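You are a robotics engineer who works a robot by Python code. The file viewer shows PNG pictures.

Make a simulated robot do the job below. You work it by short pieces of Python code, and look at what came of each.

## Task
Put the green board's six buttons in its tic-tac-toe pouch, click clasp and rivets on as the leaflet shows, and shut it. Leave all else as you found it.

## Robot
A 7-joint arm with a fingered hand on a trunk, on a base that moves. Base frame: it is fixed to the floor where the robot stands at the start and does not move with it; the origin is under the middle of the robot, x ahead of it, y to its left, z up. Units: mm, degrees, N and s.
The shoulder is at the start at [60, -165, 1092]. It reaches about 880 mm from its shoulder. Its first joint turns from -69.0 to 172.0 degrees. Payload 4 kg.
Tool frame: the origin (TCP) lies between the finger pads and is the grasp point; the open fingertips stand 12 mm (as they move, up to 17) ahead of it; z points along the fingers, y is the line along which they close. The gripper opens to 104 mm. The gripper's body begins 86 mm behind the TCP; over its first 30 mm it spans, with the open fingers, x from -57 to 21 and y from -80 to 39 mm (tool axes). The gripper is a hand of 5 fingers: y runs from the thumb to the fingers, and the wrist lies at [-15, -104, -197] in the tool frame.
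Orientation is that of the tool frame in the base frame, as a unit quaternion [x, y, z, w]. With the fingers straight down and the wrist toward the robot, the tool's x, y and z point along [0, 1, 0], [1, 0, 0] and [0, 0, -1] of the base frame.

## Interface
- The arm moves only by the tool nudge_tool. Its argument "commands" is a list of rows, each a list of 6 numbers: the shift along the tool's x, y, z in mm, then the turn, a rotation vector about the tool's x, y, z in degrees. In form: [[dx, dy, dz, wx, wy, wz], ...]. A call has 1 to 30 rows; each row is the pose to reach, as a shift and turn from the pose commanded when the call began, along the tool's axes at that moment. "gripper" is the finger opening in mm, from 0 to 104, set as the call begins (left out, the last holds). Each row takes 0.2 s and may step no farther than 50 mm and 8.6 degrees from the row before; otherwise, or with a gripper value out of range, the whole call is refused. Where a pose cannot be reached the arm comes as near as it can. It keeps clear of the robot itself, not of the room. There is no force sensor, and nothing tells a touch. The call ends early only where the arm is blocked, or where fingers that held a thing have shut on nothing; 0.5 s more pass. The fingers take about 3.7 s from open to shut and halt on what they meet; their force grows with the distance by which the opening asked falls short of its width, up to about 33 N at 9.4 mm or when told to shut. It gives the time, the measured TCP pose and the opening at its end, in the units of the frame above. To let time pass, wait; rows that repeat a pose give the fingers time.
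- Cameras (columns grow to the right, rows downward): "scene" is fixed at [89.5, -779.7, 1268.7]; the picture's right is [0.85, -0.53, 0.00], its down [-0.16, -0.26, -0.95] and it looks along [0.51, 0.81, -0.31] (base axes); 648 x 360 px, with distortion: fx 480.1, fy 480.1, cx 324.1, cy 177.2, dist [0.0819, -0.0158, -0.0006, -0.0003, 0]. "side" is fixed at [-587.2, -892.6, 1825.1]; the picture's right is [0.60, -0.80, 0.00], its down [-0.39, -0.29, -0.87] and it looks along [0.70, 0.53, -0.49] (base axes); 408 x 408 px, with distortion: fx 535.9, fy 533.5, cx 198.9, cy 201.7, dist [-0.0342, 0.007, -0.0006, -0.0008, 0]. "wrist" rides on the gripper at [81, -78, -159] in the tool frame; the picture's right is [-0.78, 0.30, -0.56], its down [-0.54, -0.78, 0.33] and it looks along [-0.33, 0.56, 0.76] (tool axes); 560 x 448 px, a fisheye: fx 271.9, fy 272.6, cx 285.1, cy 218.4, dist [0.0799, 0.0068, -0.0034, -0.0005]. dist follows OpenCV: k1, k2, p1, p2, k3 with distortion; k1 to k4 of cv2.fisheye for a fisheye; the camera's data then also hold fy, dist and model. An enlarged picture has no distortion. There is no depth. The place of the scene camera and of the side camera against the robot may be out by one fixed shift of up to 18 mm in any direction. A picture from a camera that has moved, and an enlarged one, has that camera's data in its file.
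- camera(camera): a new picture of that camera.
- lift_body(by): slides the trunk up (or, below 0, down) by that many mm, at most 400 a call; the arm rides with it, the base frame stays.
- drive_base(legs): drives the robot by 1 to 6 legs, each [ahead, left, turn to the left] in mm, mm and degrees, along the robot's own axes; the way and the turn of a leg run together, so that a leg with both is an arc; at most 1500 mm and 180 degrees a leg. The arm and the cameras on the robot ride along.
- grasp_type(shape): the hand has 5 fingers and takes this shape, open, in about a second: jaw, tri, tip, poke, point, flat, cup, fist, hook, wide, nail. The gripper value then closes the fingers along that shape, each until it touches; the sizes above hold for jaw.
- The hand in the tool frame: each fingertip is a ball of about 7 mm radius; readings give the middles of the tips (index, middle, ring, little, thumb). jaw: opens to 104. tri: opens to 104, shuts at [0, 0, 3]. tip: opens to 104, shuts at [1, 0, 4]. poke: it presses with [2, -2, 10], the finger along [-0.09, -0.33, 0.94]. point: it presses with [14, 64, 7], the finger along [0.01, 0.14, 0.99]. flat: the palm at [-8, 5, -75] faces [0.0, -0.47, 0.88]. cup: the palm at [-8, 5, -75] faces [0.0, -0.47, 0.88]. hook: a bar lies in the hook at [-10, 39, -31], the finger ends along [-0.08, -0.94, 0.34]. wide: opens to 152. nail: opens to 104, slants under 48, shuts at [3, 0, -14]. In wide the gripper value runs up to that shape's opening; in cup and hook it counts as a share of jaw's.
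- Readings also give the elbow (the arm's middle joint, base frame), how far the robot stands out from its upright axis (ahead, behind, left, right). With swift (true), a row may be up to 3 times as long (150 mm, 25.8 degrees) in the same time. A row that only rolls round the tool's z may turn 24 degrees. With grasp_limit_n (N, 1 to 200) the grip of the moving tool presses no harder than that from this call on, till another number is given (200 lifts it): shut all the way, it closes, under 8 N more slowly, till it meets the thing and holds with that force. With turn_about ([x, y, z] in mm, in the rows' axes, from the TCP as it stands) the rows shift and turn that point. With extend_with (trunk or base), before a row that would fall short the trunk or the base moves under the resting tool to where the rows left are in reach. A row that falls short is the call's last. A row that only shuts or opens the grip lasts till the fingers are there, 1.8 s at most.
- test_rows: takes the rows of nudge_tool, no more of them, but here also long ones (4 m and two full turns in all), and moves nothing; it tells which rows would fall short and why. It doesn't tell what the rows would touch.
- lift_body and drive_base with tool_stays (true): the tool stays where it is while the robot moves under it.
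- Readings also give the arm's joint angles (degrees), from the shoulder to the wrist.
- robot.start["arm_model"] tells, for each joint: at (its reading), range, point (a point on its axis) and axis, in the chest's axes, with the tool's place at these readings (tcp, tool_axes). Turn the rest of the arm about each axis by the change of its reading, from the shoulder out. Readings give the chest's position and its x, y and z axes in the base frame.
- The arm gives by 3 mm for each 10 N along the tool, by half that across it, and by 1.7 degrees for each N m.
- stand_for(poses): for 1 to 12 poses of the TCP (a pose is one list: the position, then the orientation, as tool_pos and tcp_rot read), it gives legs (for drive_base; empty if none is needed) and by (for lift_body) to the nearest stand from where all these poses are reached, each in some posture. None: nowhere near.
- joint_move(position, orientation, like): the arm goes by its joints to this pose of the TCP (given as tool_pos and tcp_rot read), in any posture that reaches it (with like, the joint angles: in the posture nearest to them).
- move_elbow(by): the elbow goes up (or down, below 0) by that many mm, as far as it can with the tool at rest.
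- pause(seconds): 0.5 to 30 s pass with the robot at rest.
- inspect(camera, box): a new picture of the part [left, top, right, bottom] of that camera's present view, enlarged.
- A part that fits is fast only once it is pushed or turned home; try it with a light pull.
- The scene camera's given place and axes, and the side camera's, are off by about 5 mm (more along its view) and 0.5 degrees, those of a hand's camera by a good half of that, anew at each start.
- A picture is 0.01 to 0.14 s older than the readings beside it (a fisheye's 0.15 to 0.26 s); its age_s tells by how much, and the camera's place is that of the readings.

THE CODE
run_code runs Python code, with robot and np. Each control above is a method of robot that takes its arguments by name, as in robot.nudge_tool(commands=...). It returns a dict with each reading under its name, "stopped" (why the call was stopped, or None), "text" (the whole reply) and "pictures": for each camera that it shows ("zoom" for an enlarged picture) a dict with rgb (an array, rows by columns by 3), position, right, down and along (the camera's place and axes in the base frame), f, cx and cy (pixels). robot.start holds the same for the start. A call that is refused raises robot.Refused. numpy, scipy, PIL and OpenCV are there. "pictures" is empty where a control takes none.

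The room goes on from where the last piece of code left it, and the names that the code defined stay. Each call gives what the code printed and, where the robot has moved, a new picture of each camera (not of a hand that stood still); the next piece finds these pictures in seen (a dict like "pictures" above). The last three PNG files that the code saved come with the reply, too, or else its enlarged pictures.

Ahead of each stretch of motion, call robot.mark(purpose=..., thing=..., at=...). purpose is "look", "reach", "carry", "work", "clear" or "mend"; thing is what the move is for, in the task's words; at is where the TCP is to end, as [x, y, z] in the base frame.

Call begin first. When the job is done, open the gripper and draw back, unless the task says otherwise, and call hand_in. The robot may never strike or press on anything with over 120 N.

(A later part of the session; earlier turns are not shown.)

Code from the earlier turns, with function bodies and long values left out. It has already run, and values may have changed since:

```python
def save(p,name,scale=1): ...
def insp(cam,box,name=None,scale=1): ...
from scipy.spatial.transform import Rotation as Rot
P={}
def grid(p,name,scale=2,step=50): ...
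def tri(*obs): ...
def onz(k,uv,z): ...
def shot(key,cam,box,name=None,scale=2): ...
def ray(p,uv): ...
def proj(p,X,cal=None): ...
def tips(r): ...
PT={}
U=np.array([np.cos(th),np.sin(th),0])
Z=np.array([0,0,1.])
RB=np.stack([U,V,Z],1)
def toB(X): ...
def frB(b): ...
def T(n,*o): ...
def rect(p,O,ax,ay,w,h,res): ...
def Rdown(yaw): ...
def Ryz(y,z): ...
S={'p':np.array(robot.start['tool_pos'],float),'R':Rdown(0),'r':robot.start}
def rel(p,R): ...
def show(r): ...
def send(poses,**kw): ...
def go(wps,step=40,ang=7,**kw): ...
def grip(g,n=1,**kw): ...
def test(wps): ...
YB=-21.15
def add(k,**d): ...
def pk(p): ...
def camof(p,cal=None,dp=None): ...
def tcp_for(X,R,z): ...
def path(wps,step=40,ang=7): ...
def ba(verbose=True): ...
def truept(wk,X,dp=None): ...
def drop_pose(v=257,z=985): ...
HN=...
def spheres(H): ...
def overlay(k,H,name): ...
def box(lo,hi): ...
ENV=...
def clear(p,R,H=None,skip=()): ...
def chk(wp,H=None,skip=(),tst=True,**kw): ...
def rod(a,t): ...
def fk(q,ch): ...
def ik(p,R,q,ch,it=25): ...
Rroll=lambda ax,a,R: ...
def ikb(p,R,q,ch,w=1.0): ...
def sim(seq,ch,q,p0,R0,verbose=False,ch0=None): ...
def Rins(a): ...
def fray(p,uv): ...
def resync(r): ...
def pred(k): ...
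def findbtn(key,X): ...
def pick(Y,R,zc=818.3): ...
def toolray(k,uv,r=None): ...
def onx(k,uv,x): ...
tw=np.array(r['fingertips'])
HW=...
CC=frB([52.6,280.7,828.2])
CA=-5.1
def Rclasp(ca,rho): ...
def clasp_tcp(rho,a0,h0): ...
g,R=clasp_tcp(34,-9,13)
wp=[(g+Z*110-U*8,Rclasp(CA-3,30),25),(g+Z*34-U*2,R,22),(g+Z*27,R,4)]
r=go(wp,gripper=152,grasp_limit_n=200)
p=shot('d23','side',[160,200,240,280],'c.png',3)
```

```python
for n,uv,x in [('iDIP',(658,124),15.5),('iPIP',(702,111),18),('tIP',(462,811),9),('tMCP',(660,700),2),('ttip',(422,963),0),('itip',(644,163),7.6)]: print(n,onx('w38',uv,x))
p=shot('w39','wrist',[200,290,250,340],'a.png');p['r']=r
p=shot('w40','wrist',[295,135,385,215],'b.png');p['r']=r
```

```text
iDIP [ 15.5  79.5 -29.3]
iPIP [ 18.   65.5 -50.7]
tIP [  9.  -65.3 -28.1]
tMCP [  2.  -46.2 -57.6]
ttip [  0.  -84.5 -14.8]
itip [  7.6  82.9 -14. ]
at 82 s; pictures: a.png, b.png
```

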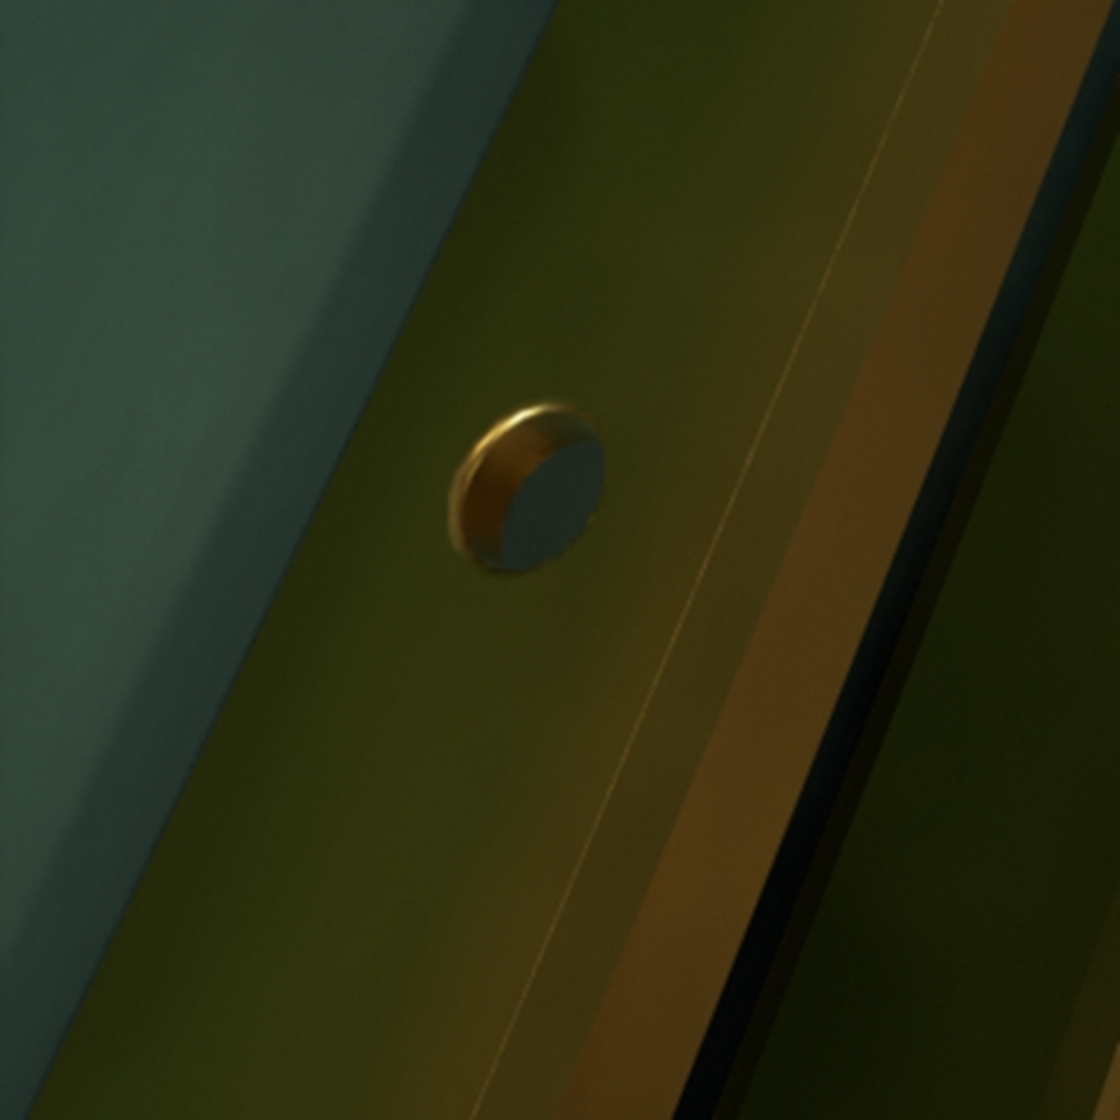

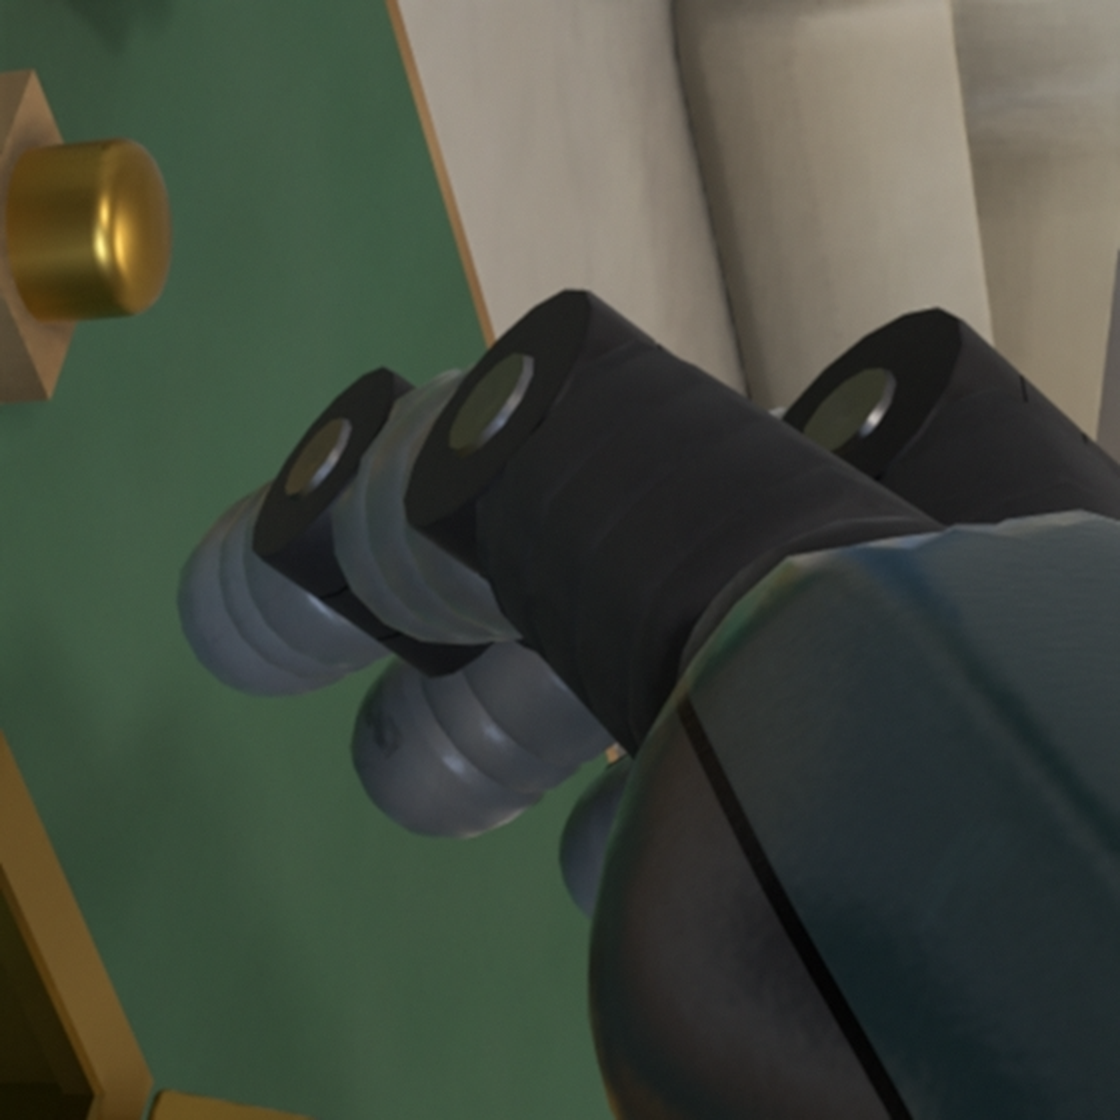

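```python
P['s3']['r']=robot.start;P['s1']['r']=robot.start
for n,k,uv,x in [('iPIP','s3',(569,155),1),('iDIP','s3',(641,385),-1),('lPIP','s3',(900,197),-53),('lDIP','s3',(973,365),-51),('tIP','s1',(296,117),-9)]: print(n,onx(k,uv,x))
P['w10']['r']={'tool_pos':[573.6,-307.8,854.7],'tcp_rot':Rdown(-9.82).as_quat()}
print('nail33',onx('w10',(697,205),12.5))
P['w15']['r']={'tool_pos':[621.9,-79.1,987.5],'tcp_rot':Rdown(45).as_quat()}
print('nail17',onx('w15',(612,343),12.5),onx('w15',(725,190),17))
tw=np.array(r['fingertips'])
HW=[(tuple(tw[0]),(8,79,-29),8),((8,79,-29),(9,65,-51),9),((9,65,-51),(11,25,-82),10),(tuple(tw[1]),(-10,80,-32),8.5),((-10,80,-32),(-9,27,-84),10),(tuple(tw[2]),(-29,76,-32),8),((-29,76,-32),(-29,24,-86),10),(tuple(tw[3]),(-47,22,-88),8.5),
(tuple(tw[4]),(0,-65,-28),8.5),((0,-65,-28),(1,-46,-58),10),((1,-46,-58),(3,-42,-100),15)]+HN[15:]
def Rg(ca,pit): return Rdown(YB+ca)*Rot.from_euler('x',pit,degrees=True)
print(Rg(0,8).apply([0,0,-100])@RB)
wp=[(frB([32,272,905]),Rdown(55)*Rot.from_euler('y',-26,degrees=True),22),(frB([20,246,925]),Rg(CA,3),25)]
chk(wp,HW)
```

```text
iPIP [  1.   43.6 -36.9]
iDIP [ -1.   51.1 -14. ]
lPIP [-53.   35.5 -49. ]
lDIP [-51.   46.1 -31.9]
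tIP [ -9.  -52.9 -20.5]
nail33 [ 12.5  32.2 -26.4]
nail17 [ 12.5  24.9 -26.2] [ 17.   35.3 -49.8]
[13.9173101  -0.         99.02680687]
[ 41.6 277.2 880.3] [('lid', (22.7, [-28.0, 83.0, -17.0])), ('clasp', (33.6, [8.0, 83.0, -14.0]))]
[ 33.9 273.5 900.5] [('lid', (36.6, [-28.0, 83.0, -17.0])), ('pouch', (38.5, [-46.0, 78.0, -38.0]))]
[ 31.  270.6 906.8] [('pouch', (30.6, [-46.0, 78.0, -38.0])), ('lid', (39.3, [-10.0, 83.0, -14.0]))]
[ 29.1 267.8 910. ] [('pouch', (21.8, [-46.0, 78.0, -38.0])), ('lid', (37.8, [-10.0, 83.0, -14.0]))]
[ 27.5 265.1 912.9] [('pouch', (15.6, [-46.0, 78.0, -38.0])), ('lid', (37.5, [-10.0, 83.0, -14.0]))]
[ 26.  262.4 915.4] [('pouch', (10.5, [-46.0, 78.0, -38.0])), ('lid', (38.1, [-10.0, 83.0, -14.0]))]
[ 24.7 259.9 917.6] [('pouch', (6.2, [-46.0, 78.0, -38.0])), ('lid', (38.4, [8.0, 83.0, -14.0]))]
[ 23.5 257.5 919.5] [('pouch', (2.9, [-46.0, 78.0, -38.0])), ('lid', (38.4, [8.0, 83.0, -14.0]))]
[ 22.6 255.2 921.1] [('pouch', (0.6, [-46.0, 78.0, -38.0])), ('ballL', (37.7, [-10.0, 83.0, -14.0]))]
[ 21.8 253.1 922.3] [('pouch', (-0.5, [-46.0, 78.0, -38.0])), ('ballL', (34.7, [-10.0, 83.0, -14.0]))]
[ 21.1 251.2 923.3] [('pouch', (-0.5, [-46.0, 78.0, -38.0])), ('ballL', (33.7, [-10.0, 83.0, -14.0]))]
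[ 20.6 249.6 924.1] [('pouch', (0.0, [-28.0, 83.0, -17.0])), ('ballL', (31.9, [8.0, 83.0, -14.0]))]
[ 20.3 248.1 924.6] [('pouch', (1.0, [-28.0, 83.0, -17.0])), ('ballL', (30.9, [8.0, 83.0, -14.0]))]
[ 20.1 246.9 924.9] [('pouch', (2.7, [-10.0, 83.0, -14.0])), ('ballL', (30.8, [8.0, 83.0, -14.0]))]
[ 20. 246. 925.] [('pouch', (2.7, [8.0, 83.0, -14.0])), ('ballL', (33.2, [8.0, 83.0, -14.0]))]
every row is in reach
at 82 s; pictures: scene, wrist, side
```

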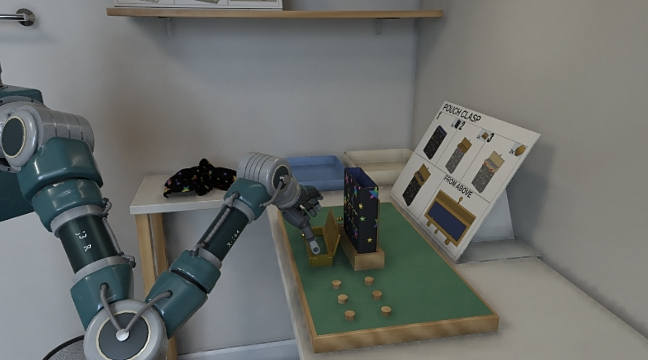

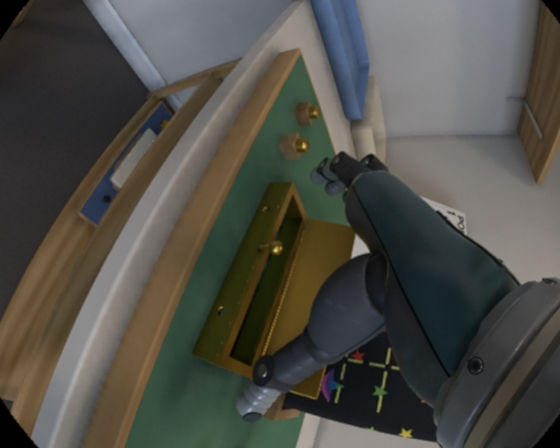

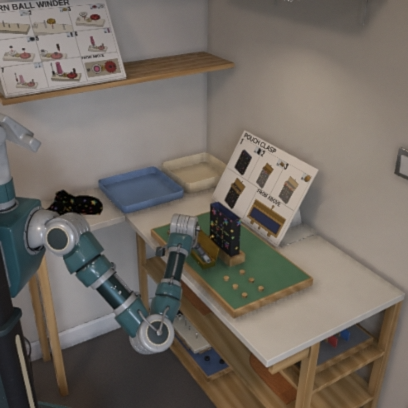

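```python
robot.mark(purpose='reach',thing='clasp',at=[float(x) for x in frB([49,242,843])])
r=go([(frB([30,270,908]),Rdown(48)*Rot.from_euler('y',-25,degrees=True),20)])
r=robot.grasp_type(shape='jaw');S['r']=r
r=go([(frB([26,255,922]),Rdown(10)*Rot.from_euler('y',-12,degrees=True),25),(frB([48,243,918]),Rg(CA,4),20),(frB([50,242,915]),Rg(CA,4),4)],gripper=58)
p=shot('s24','scene',[275,165,385,275],'a.png');p['r']=r
p=shot('w41','wrist',[230,150,400,380],'b.png');p['r']=r
p=shot('d24','side',[160,200,240,280],'c.png',3);p['r']=r
print(proj('w41',tips(r)).round(),proj('s24',tips(r)).round());pred('w41')
```

```text
t 82.8 stopped None pos [530.5, -19.4, 907.6] B [ 30.2 267.9 907.6] err [-0.6 -2.  -0.4] rot err [-0.23 -0.4   0.1 ] grip 152.1
 tips [[7.6, 83.3, -14.5], [-10.2, 83.2, -14.3], [-28.2, 82.8, -16.8], [-46.0, 78.1, -38.0], [0.1, -83.3, -15.3]] 
 q [-14.0, 48.7, 45.4, 130.6, 57.7, -90.4, -26.2] elbow [199.1, -170.8, 881.6] chest [2.7, 209.8, 1092.3]
t 86.8 stopped None pos [538.9, -50.7, 915.6] B [ 49.3 241.8 915.6] err [-0.7  0.   0.6] rot err [-0.1   0.02 -0.09] grip 56.5
 tips [[5.9, 36.7, 4.0], [-10.4, 35.8, 4.2], [-28.3, 36.6, -0.9], [-42.4, 37.3, -12.4], [0.3, -36.0, 3.5]] 
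 q [-16.4, 66.6, 38.4, 124.2, 48.7, -105.0, 59.3] elbow [238.8, -206.9, 967.8] chest [2.9, 209.5, 1092.0]
[[423. 361.]
 [491. 413.]
 [585. 452.]
 [687. 472.]
 [306. 792.]] [[698. 350.]
 [702. 372.]
 [715. 380.]
 [727. 362.]
 [456. 351.]]
{'A1': [597.0, 730.0], 'A2': [732.0, 788.0], 'A3': [851.0, 841.0], 'B1': [638.0, 507.0], 'B2': [759.0, 573.0], 'B3': [869.0, 633.0], 'X1': [675.0, 324.0], 'X2': [911.0, 488.0], 'G1': [887.0, 1099.0], 'G2': [941.0, 241.0], 'ballL': [279.0, 253.0], 'ciFR': [291.0, 722.0], 'ciBR': [344.0, 586.0], 'H2': [874.0, 153.0], 'stYl': [602.0, 302.0], 'stG': [735.0, 300.0], 'stYu': [828.0, 265.0], 'hFR': [543.0, 466.0], 'hBR': [589.0, 265.0], 'hFRb': [470.0, 486.0]}
at 87 s; pictures: scene, wrist, side, a.png, b.png, c.png
```

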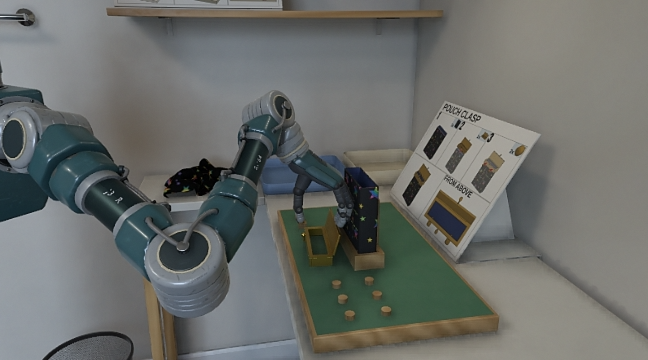

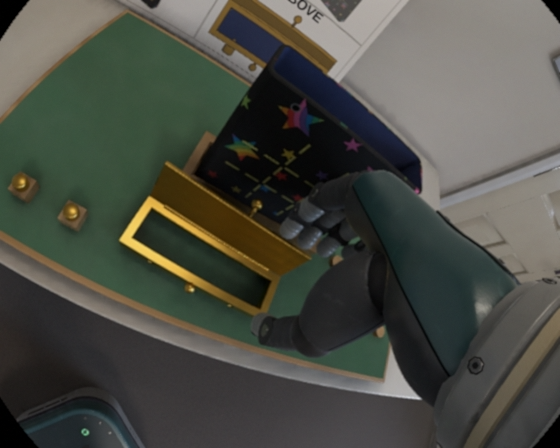

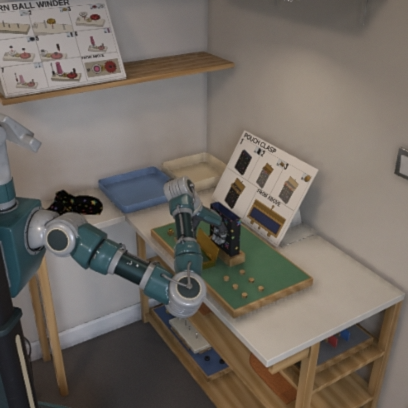

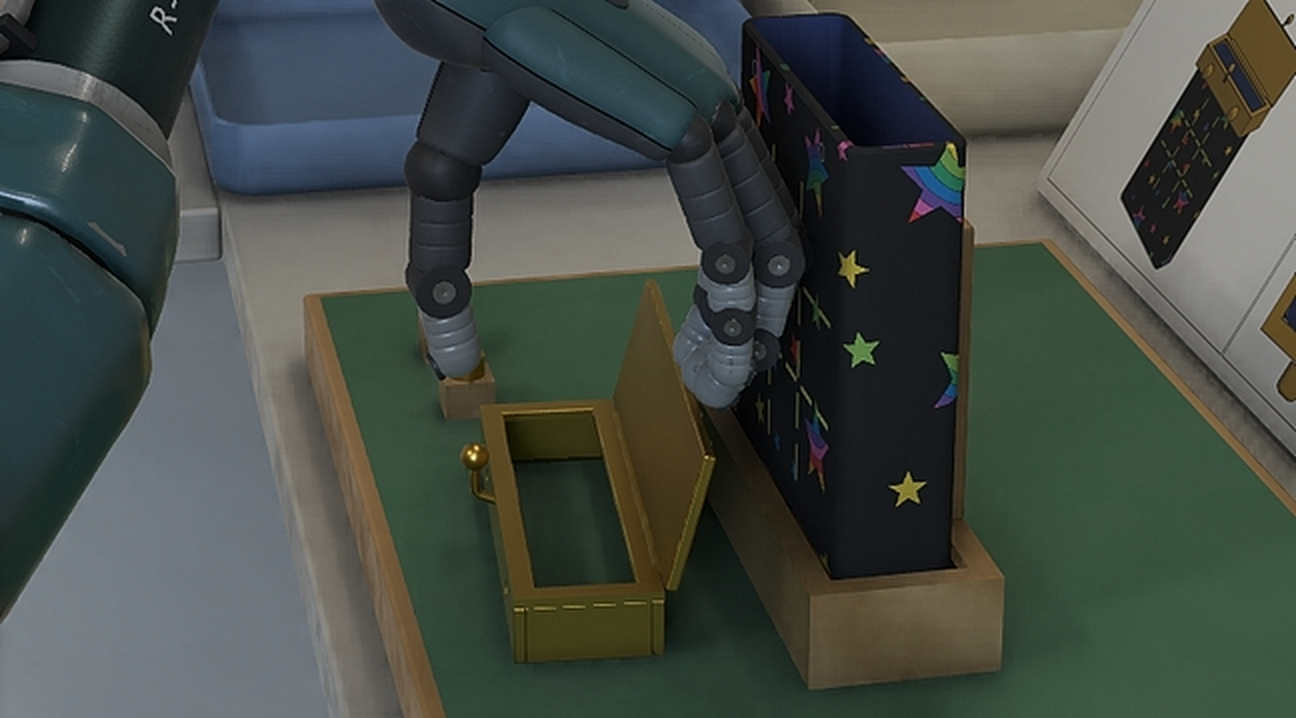

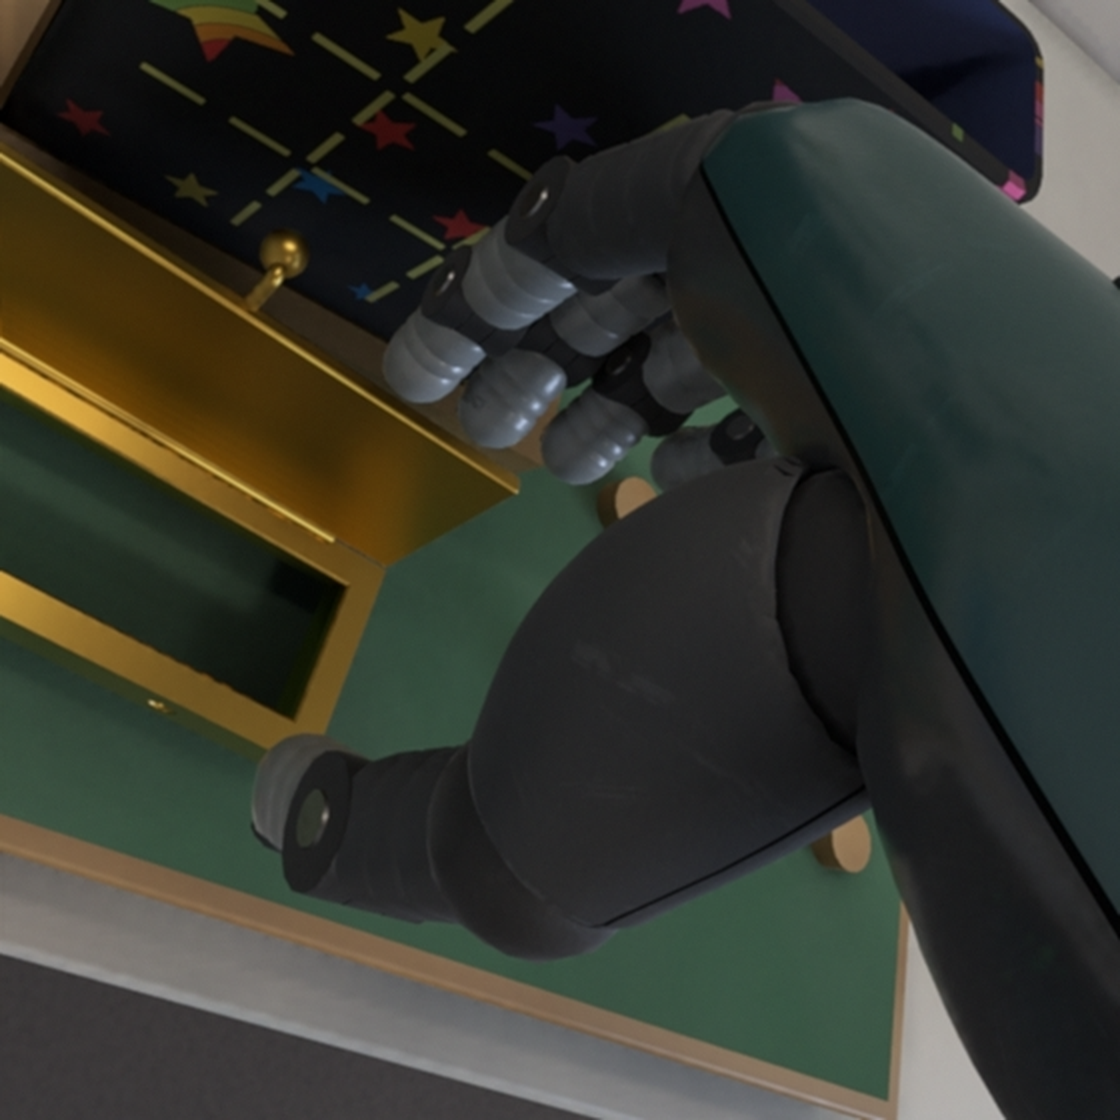

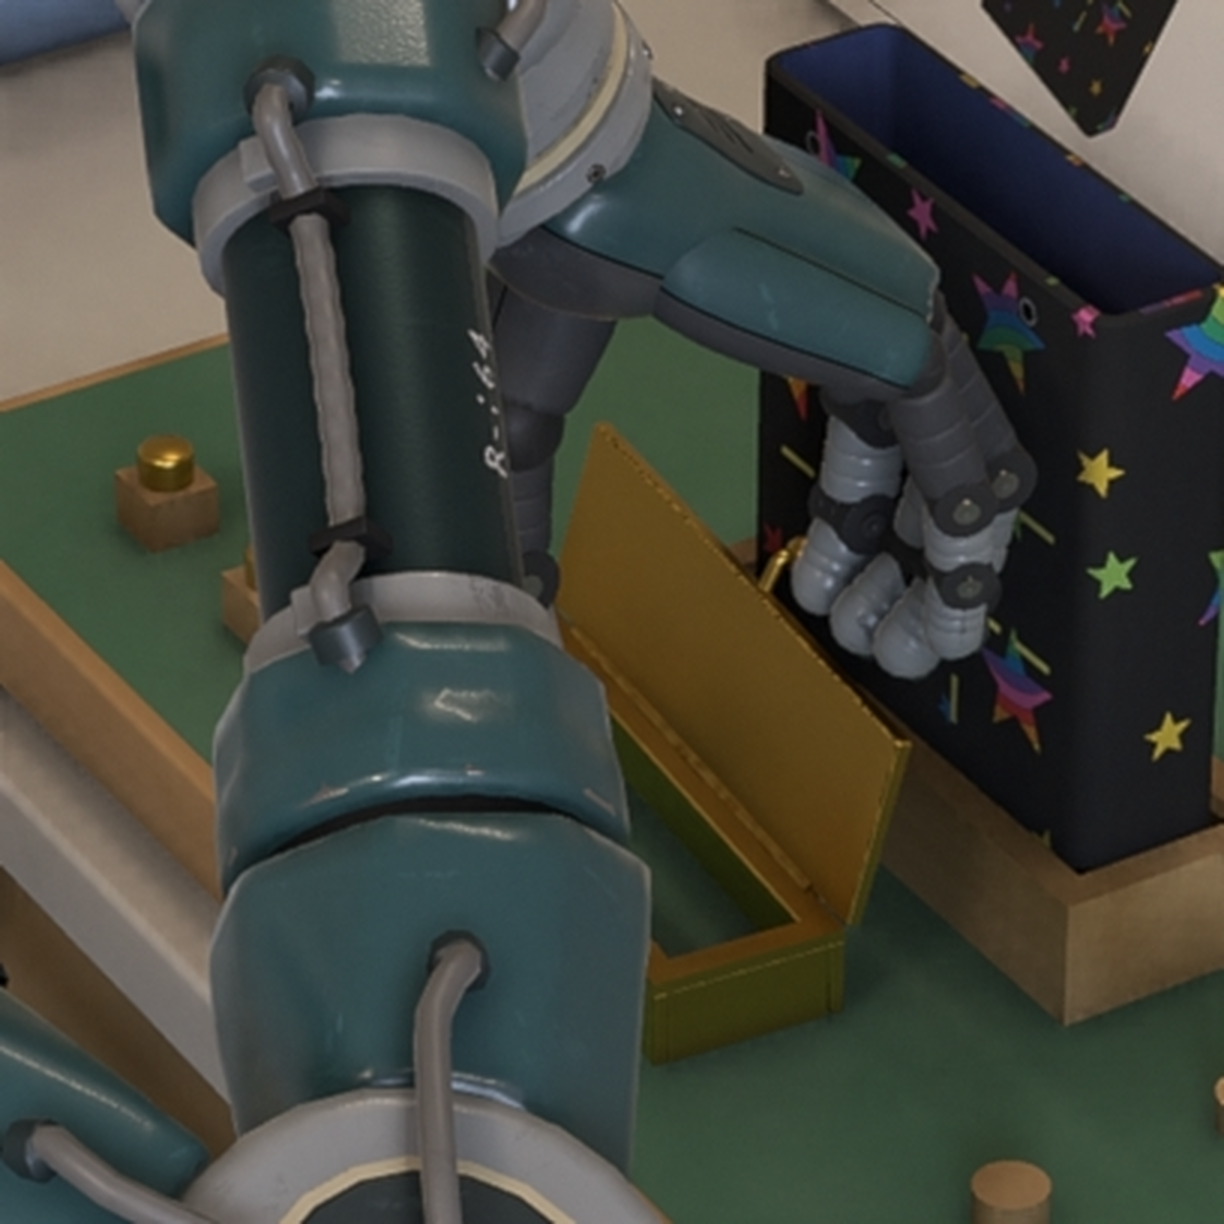

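```python
for n,k,uv,x in [('iPIP','w41',(537,201),17.5),('iDIP','w41',(446,281),15),('rPIP','s24',(778,264),-37.5),('rDIP','s24',(760,349),-36),('rDIP','w41',(622,365),-21),('lPIP','s24',(725,264),-53),('lDIP','s24',(732,326),-51),('tIP','s24',(445,293),-9),('tIP','w41',(313,817),9.5),('rMCP','s24',(722,125),-31),('lMCP','s24',(690,135),-48)]: print(n,onx(k,uv,x))
def tooltri(*o):
    X,e=tri(*o);r=P[o[0][0]]['r'];return Rot.from_quat(r['tcp_rot']).inv().apply(X-np.array(r['tool_pos'])).round(1),e
print(tooltri(('s24',(778,264)),('d24',(1008,483))),tooltri(('s24',(725,264)),('d24',(966,511))))
T('lid top R back',('s24',(716,457)),('d24',(912,742)),('w41',(519,480)))
T('lid top R back',('s24',(716,457)),('w18',(668,990)));T('lid top L back',('s24',(659,283)),('w18',(852,80)))
print([toB(frB(ENV['lid'][0]+ENV['lid'][1]@(ENV['lid'][2]*[1,s,1]))) for s in (-1,1)])
print([clear(np.array(r['tool_pos']),S['R'],[(t,t,7.5)])[:2] for t in r['fingertips']])
```

```text
iPIP [ 17.5  42.1 -38.8]
iDIP [ 15.   40.4 -13.3]
rPIP [-37.5  50.3 -40.5]
rDIP [-36.   47.5 -14. ]
rDIP [-21.   45.9 -15.6]
lPIP [-53.   32.5 -46.1]
lDIP [-51.   36.2 -27. ]
tIP [ -9.  -40.8 -18.3]
tIP [  9.5 -43.1 -18.6]
rMCP [-31.   32.2 -79.1]
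lMCP [-48.   20.8 -81.6]
(array([-39.7,  50. , -41.6]), [0.3, 0.3]) (array([-53.2,  32.5, -46.3]), [0.1, 0.1])
lid top R back [558.  -94.9 891. ] [ 83.  207.4 891. ] [0.1, 0.1, 0.0]
lid top R back [558.2 -94.4 890.9] [ 83.1 208.  890.9] [0.1, 0.1]
lid top L back [620.8  30.9 889.5] [ 96.2 347.4 889.5] [0.3, 0.3]
[array([ 83.5, 206.3, 890.5]), array([ 96.5, 347.1, 890.5])]
[[('lid', (10.3, [6.0, 37.0, 4.0])), ('ballL', (18.1, [6.0, 37.0, 4.0]))], [('lid', (10.0, [-10.0, 36.0, 4.0])), ('pouch', (23.9, [-10.0, 36.0, 4.0]))], [('lid', (15.1, [-28.0, 37.0, -1.0])), ('pouch', (24.3, [-28.0, 37.0, -1.0]))], [('pouch', (24.1, [-42.0, 37.0, -12.0])), ('lid', (28.1, [-42.0, 37.0, -12.0]))], [('ballF', (56.0, [0.0, -36.0, 4.0])), ('clasp', (59.9, [0.0, -36.0, 4.0]))]]
at 87 s; pictures: none, as the robot has not moved
```

```python
def HJ(d=0):
    f=lambda pts,rs:[(pts[i],pts[i+1],rs[i]) for i in range(len(rs))]
    return (f([(5.9,36.5+d,4),(7,40.4+.6*d,-13.3),(9,42.1+.15*d,-38.8),(11,25,-82)],[7.3,8.2,8.5])+f([(-10.4,36+d,4.2),(-10,47+.7*d,-11),(-10,53+.3*d,-38),(-10,35,-78)],[7.8,8.3,8.5])
     +f([(-28.3,36.6+d,-0.9),(-29,46.5+.7*d,-15),(-30.5,50+.3*d,-41),(-31,30,-80)],[7.5,8,8.5])+f([(-42.4,37.3+d,-12.4),(-43.5,36.2+.7*d,-27),(-45.5,32.5+.3*d,-46),(-48,21,-82)],[7,7.5,8])
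     +f([(0.3,-36-d,3.5),(0,-42-.7*d,-18.5),(2,-44,-55),(3,-40,-100)],[8.5,10,15])+[((10,22,-88),(-46,20,-92),11)]+HN[16:])
Ac=Rot.from_euler('z',CA,degrees=True).apply(U);Bc=np.cross(Z,Ac)
def gp(a,h,th,b=-39.5,roll=3):
    R=Rg(CA,th)*Rot.from_euler('y',roll,degrees=True)
    return CC+Ac*a+Bc*b+Z*h-R.apply([0,36.3,4]),R
H=HJ()
print(toB(gp(33,9,6)[0]+gp(33,9,6)[1].apply(r['fingertips'])))
for h in [76,70,64,58,50,42,34,26,20,14,9]:
    best=[]
    for th in range(-12,13,2):
        for a in np.arange(30,52,1.):
            c=dict((n,v[0]) for n,v in clear(*gp(a,h,th),H,skip=('leaf','r1','r2','back')))
            if min(c['pouch'],c['holder'])>=2.5: best.append((min(c['lid'],c['clasp']+2)-0.02*abs(th),a,th,c))
    print(h,[x[1:] for x in sorted(best,key=lambda x:-x[0])[:1]],[x[1:3] for x in sorted(best,key=lambda x:-x[0])[1:5]])
print(clear(np.array(r['tool_pos']),S['R'],H)[:2])
p=shot('s25','scene',[325,185,375,235],'a.png');p['r']=r
overlay('s24',H,'b.png')
```

```text
[[ 82.9 244.3 837.5]
 [ 80.5 228.1 836.5]
 [ 80.1 210.  840.6]
 [ 80.6 195.2 851.2]
 [ 10.4 245.1 845.3]]
76 [(np.float64(48.0), -12, {'pouch': 3.0, 'lid': 8.8, 'ballL': 17.2, 'clasp': 32.6, 'holder': 38.4, 'ballF': 38.6})] [(np.float64(47.0), -10), (np.float64(47.0), -12), (np.float64(46.0), -10), (np.float64(46.0), -12)]
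70 [(np.float64(48.0), -12, {'pouch': 3.0, 'lid': 4.7, 'ballL': 16.8, 'clasp': 26.6, 'holder': 32.6, 'ballF': 35.7})] [(np.float64(47.0), -12), (np.float64(47.0), -10), (np.float64(46.0), -10), (np.float64(46.0), -12)]
64 [(np.float64(48.0), -12, {'lid': 2.6, 'pouch': 3.0, 'ballL': 16.7, 'clasp': 20.6, 'holder': 26.7, 'ballF': 33.4})] [(np.float64(47.0), -10), (np.float64(47.0), -12), (np.float64(46.0), -10), (np.float64(46.0), -12)]
58 [(np.float64(48.0), -12, {'lid': 2.7, 'pouch': 3.0, 'clasp': 14.6, 'ballL': 16.1, 'holder': 20.9, 'ballF': 31.8})] [(np.float64(47.0), -10), (np.float64(47.0), -12), (np.float64(46.0), -10), (np.float64(46.0), -12)]
50 [(np.float64(48.0), -12, {'pouch': 3.0, 'lid': 3.8, 'clasp': 6.6, 'holder': 13.5, 'ballL': 15.6, 'ballF': 31.1})] [(np.float64(47.0), -10), (np.float64(47.0), -12), (np.float64(46.0), -10), (np.float64(46.0), -12)]
42 [(np.float64(47.0), -10, {'clasp': 1.2, 'lid': 2.4, 'pouch': 2.5, 'holder': 7.2, 'ballL': 15.2, 'ballF': 31.0})] [(np.float64(46.0), -10), (np.float64(45.0), -8), (np.float64(46.0), -12), (np.float64(47.0), -12)]
34 [(np.float64(41.0), -2, {'lid': -0.5, 'pouch': 2.5, 'clasp': 5.9, 'holder': 7.3, 'ballL': 14.9, 'ballF': 30.5})] [(np.float64(42.0), -4), (np.float64(43.0), -6), (np.float64(44.0), -8), (np.float64(45.0), -8)]
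26 [(np.float64(41.0), -2, {'lid': -0.6, 'clasp': 0.8, 'pouch': 2.5, 'holder': 3.3, 'ballL': 14.4, 'ballF': 30.6})] [(np.float64(42.0), -4), (np.float64(38.0), 2), (np.float64(39.0), 0), (np.float64(35.0), 6)]
20 [(np.float64(33.0), 8, {'lid': -1.4, 'clasp': 2.6, 'holder': 3.1, 'pouch': 3.4, 'ballL': 14.3, 'ballF': 30.9})] [(np.float64(34.0), 6), (np.float64(32.0), 8), (np.float64(32.0), 10), (np.float64(33.0), 6)]
14 [(np.float64(30.0), 10, {'lid': -3.9, 'clasp': -0.4, 'holder': 3.0, 'pouch': 5.1, 'ballL': 14.3, 'ballF': 31.4})] [(np.float64(31.0), 8), (np.float64(32.0), 6), (np.float64(30.0), 8), (np.float64(33.0), 4)]
9 [(np.float64(32.0), 4, {'lid': -8.1, 'clasp': 1.6, 'holder': 2.6, 'pouch': 7.1, 'ballL': 14.8, 'ballF': 32.2})] [(np.float64(31.0), 4), (np.float64(30.0), 6), (np.float64(32.0), 2), (np.float64(33.0), 0)]
[('pouch', (2.8, [-10.0, 53.0, -38.0])), ('lid', (9.7, [-10.0, 36.0, 4.0]))]
at 87 s; pictures: a.png, b.png
```

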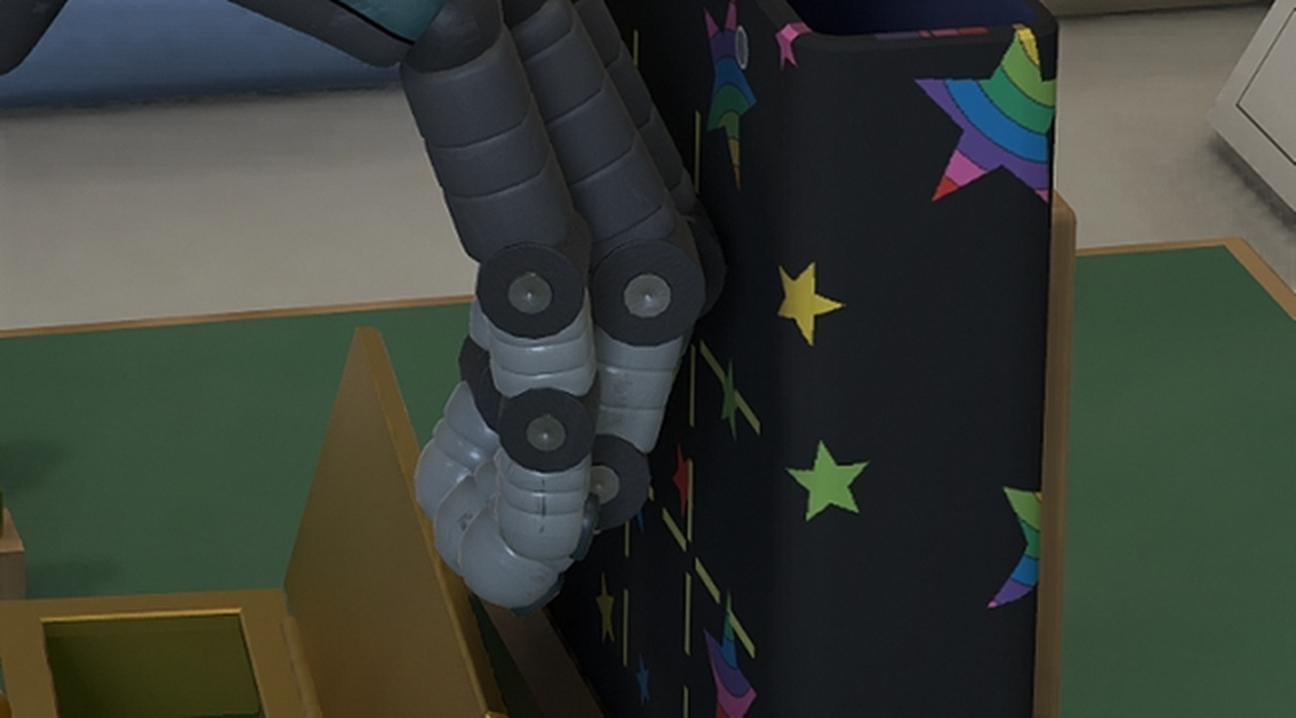

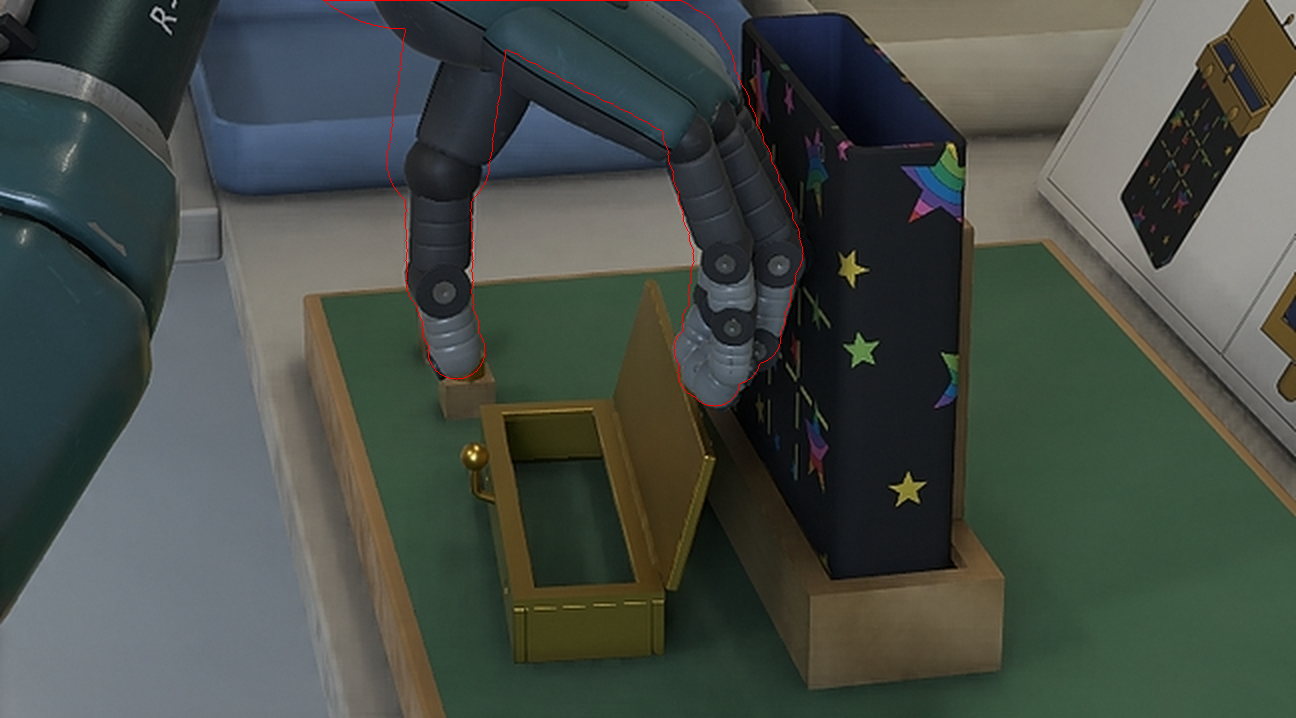

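```python
off=np.array([-0.3,0,0.3])
def W(a,h,th,st,roll=4): 
    p,R=gp(a,h,th,roll=roll);return (p-off,R,st)
wp=[W(41,78,-4,7),W(46,70,-10,7),W(46,56,-10,7)]
chk(wp,H,ang=4)
r=go(wp,ang=4)
def cur(): return np.array(S['r']['tool_pos']),Rot.from_quat(S['r']['tcp_rot'])
print(clear(*cur(),H)[:3])
p=shot('s25','scene',[295,190,385,270],'a.png');p['r']=r
p=shot('w42','wrist',[200,150,370,380],'b.png');p['r']=r;pred('w42')
```

```text
[ 51.2 241.4 912.8] [('pouch', (2.9, [-10.0, 53.0, -38.0])), ('lid', (9.0, [-10.0, 36.0, 4.0]))]
[ 52.8 241.  909.5] [('pouch', (3.4, [-10.0, 53.0, -38.0])), ('lid', (8.0, [-10.0, 36.0, 4.0]))]
[ 54.9 240.7 905.5] [('pouch', (3.6, [-10.0, 53.0, -38.0])), ('lid', (6.3, [-10.0, 36.0, 4.0]))]
[ 57.9 240.4 899.7] [('pouch', (2.7, [-10.0, 53.0, -38.0])), ('lid', (4.4, [-10.0, 36.0, 4.0]))]
[ 58.9 240.3 893.7] [('lid', (2.0, [-10.0, 36.0, 4.0])), ('pouch', (3.2, [-10.0, 53.0, -38.0]))]
[ 58.9 240.3 887.7] [('lid', (1.0, [-10.0, 36.0, 4.0])), ('pouch', (3.2, [-10.0, 53.0, -38.0]))]
[ 58.9 240.3 881.5] [('lid', (1.8, [-28.0, 37.0, -1.0])), ('pouch', (3.2, [-10.0, 53.0, -38.0]))]
every row is in reach

t 88.6 stopped None pos [546.8, -55.8, 880.7] B [ 58.5 239.9 880.7] err [-0.5 -0.3 -0.8] rot err [-0.38  0.1  -0.08] grip 56.5
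 tips [[5.9, 36.7, 4.0], [-10.4, 35.8, 4.2], [-28.3, 36.6, -0.9], [-42.4, 37.3, -12.4], [0.3, -36.0, 3.5]] 
 q [-24.0, 54.2, 39.1, 131.8, 28.7, -92.3, 57.9] elbow [185.2, -191.4, 912.1] chest [2.6, 209.6, 1092.0]
[('lid', (1.6, [-28.0, 37.0, -1.0])), ('pouch', (3.6, [-10.0, 53.0, -38.0])), ('clasp', (14.1, [0.0, -36.0, 4.0]))]
{'A1': [875.0, 837.0], 'A2': [1035.0, 901.0], 'B1': [866.0, 580.0], 'B2': [1005.0, 650.0], 'X1': [860.0, 391.0], 'G2': [1092.0, 315.0], 'ballF': [141.0, 706.0], 'ballL': [480.0, 232.0], 'ciFR': [537.0, 829.0], 'ciBR': [574.0, 662.0], 'stYl': [810.0, 319.0], 'stG': [979.0, 256.0], 'stYu': [1088.0, 179.0], 'hFR': [770.0, 516.0], 'hBR': [775.0, 309.0], 'hFRb': [682.0, 566.0]}
at 89 s; pictures: scene, wrist, side, a.png, b.png
```

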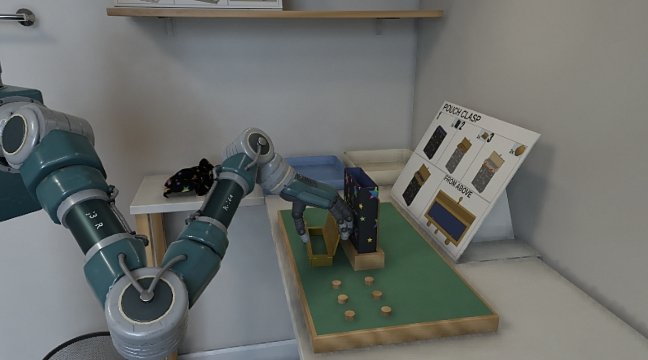

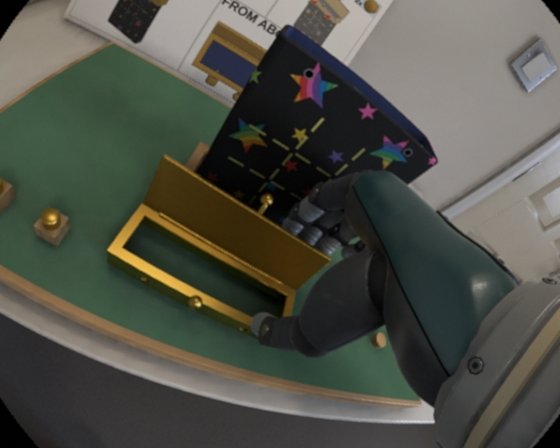

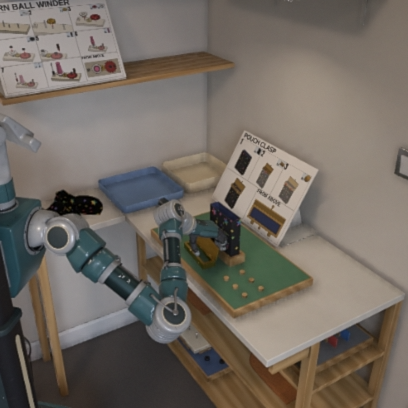

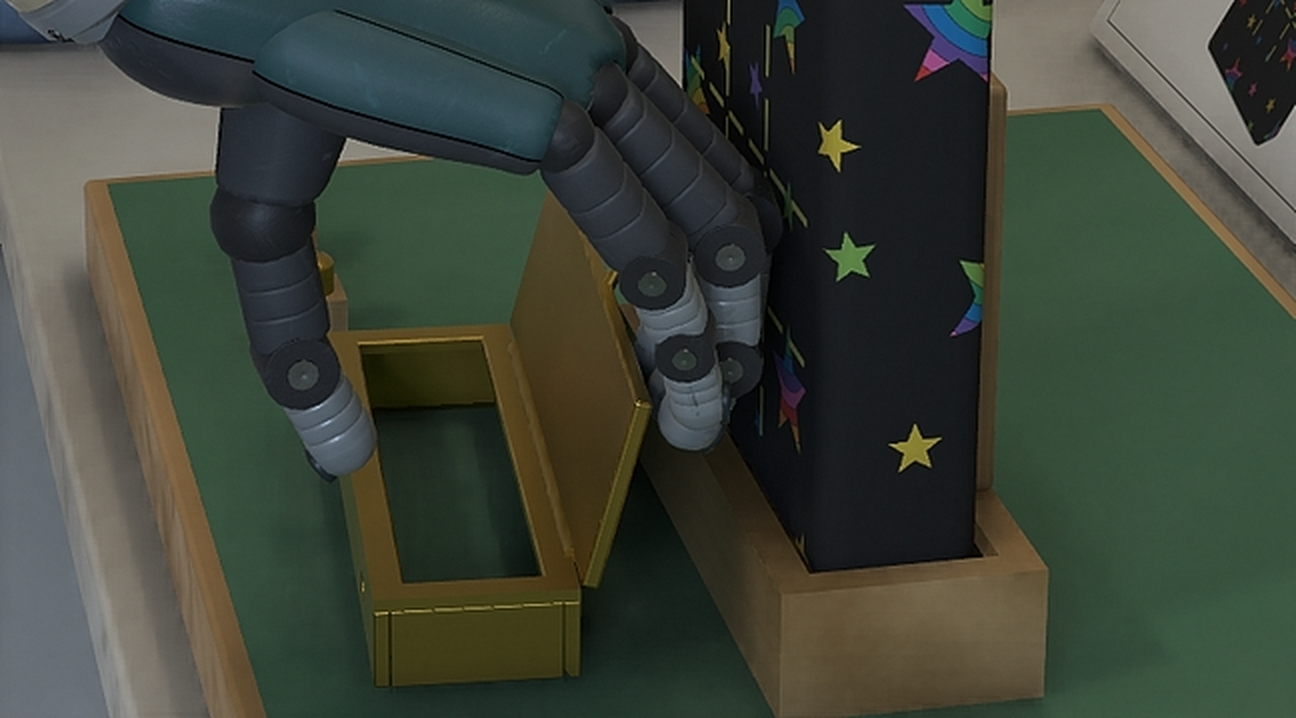

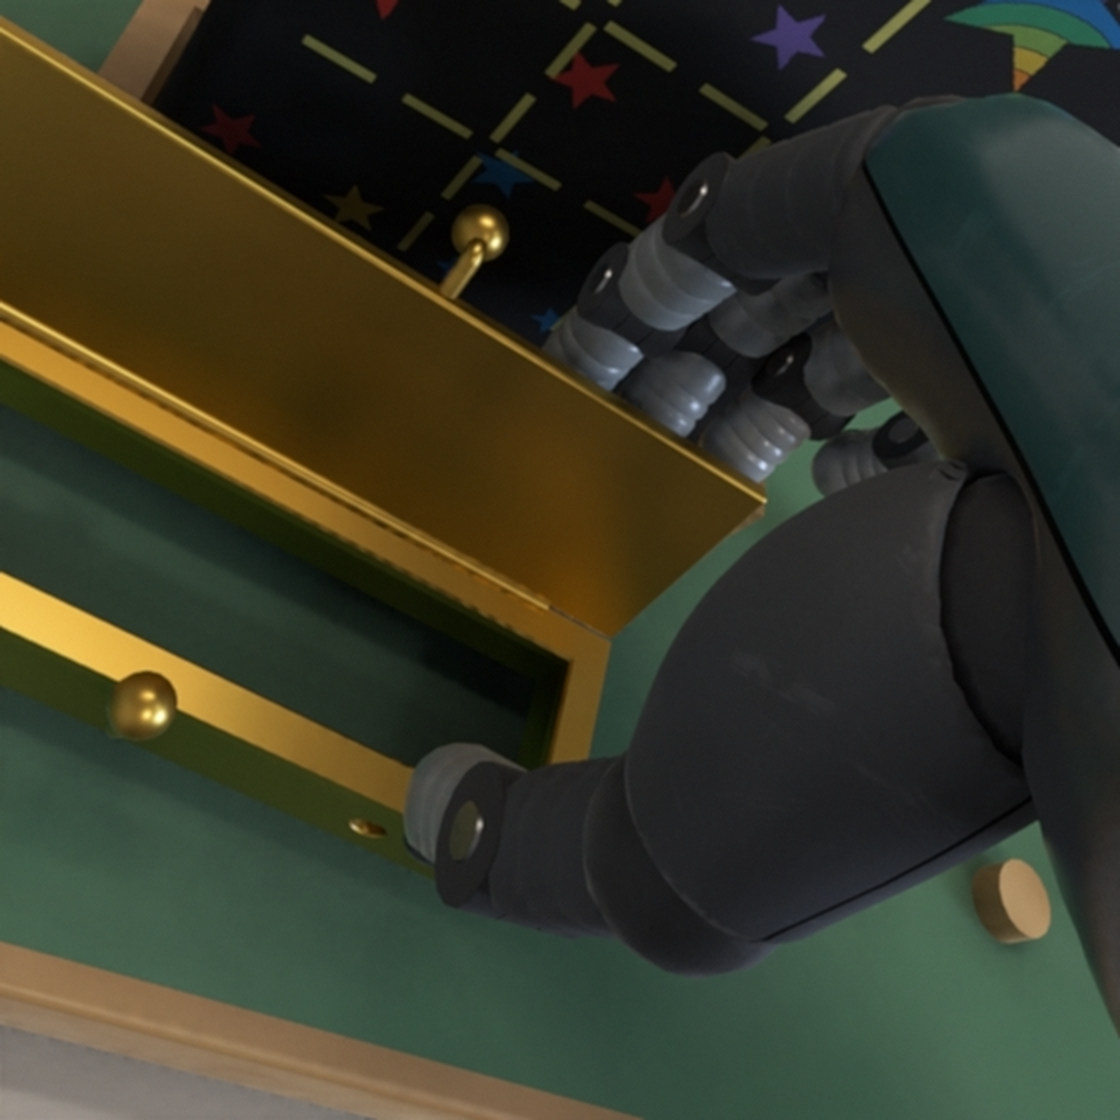

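```python
wp=[W(43.5,45,-6,7),W(40,35,-1,7),W(36,27,4,7),W(32.5,20,7,5)]
chk(wp,H,ang=4,tst=False)
r=go(wp,ang=4)
print(clear(*cur(),H)[:4])
p=shot('s25','scene',[295,190,385,270],'a.png');p['r']=r;pred('s25')
p=shot('w42','wrist',[200,150,370,380],'b.png');p['r']=r;pred('w42')
```

```text
[ 56.9 240.5 874.7] [('lid', (1.0, [7.0, 40.0, -13.0])), ('pouch', (2.7, [-10.0, 53.0, -38.0]))]
[ 54.4 240.7 868.9] [('lid', (-0.6, [8.0, 41.0, -20.0])), ('pouch', (2.5, [-10.0, 53.0, -38.0]))]
[ 51.6 241.  864.4] [('lid', (-1.5, [8.0, 41.0, -26.0])), ('pouch', (2.6, [-10.0, 53.0, -38.0]))]
[ 48.9 241.2 860.6] [('lid', (-1.8, [8.0, 42.0, -32.0])), ('pouch', (3.2, [-10.0, 53.0, -38.0]))]
[ 46.3 241.5 856.3] [('lid', (-2.2, [9.0, 42.0, -39.0])), ('clasp', (2.3, [-10.0, 36.0, 4.0]))]
t 89.9 stopped None pos [537.0, -49.7, 856.3] B [ 47.2 242.  856.3] err [1.  0.2 0. ] rot err [-0.3   0.01 -0.13] grip 56.9
 tips [[5.9, 36.7, 4.0], [-10.4, 35.8, 4.2], [-28.3, 36.6, -0.9], [-42.4, 37.3, -12.4], [0.3, -36.0, 3.5]] 
 q [-19.6, 58.1, 36.9, 123.2, 44.4, -98.6, 57.3] elbow [209.4, -196.5, 926.9] chest [3.0, 209.5, 1092.7]
[('lid', (-1.5, [9.0, 42.0, -39.0])), ('holder', (2.7, [-10.0, 47.0, -11.0])), ('clasp', (3.1, [-10.0, 36.0, 4.0])), ('pouch', (3.6, [-10.0, 53.0, -38.0]))]
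{'G3': [109.0, 184.0], 'O1': [427.0, 195.0], 'ballF': [320.0, 402.0], 'ballL': [652.0, 260.0], 'cFL': [328.0, 333.0], 'ciFL': [358.0, 342.0], 'ciBL': [484.0, 337.0], 'ciFR': [403.0, 583.0], 'ciBR': [543.0, 576.0], 'stYl': [915.0, 448.0], 'stG': [849.0, 258.0], 'stYu': [837.0, 145.0], 'hFR': [781.0, 594.0], 'hBR': [1048.0, 568.0], 'X3': [861.0, 183.0], 'O2': [817.0, 279.0], 'O3': [671.0, 362.0]}
{'A1': [985.0, 724.0], 'B1': [1020.0, 453.0], 'X1': [1049.0, 235.0], 'ballF': [220.0, 594.0], 'ballL': [609.0, 102.0], 'ciFR': [624.0, 715.0], 'ciBR': [682.0, 544.0], 'stYl': [997.0, 186.0], 'hFR': [919.0, 397.0], 'hBR': [961.0, 152.0], 'hFRb': [817.0, 426.0]}
at 90 s; pictures: scene, wrist, side, a.png, b.png
```

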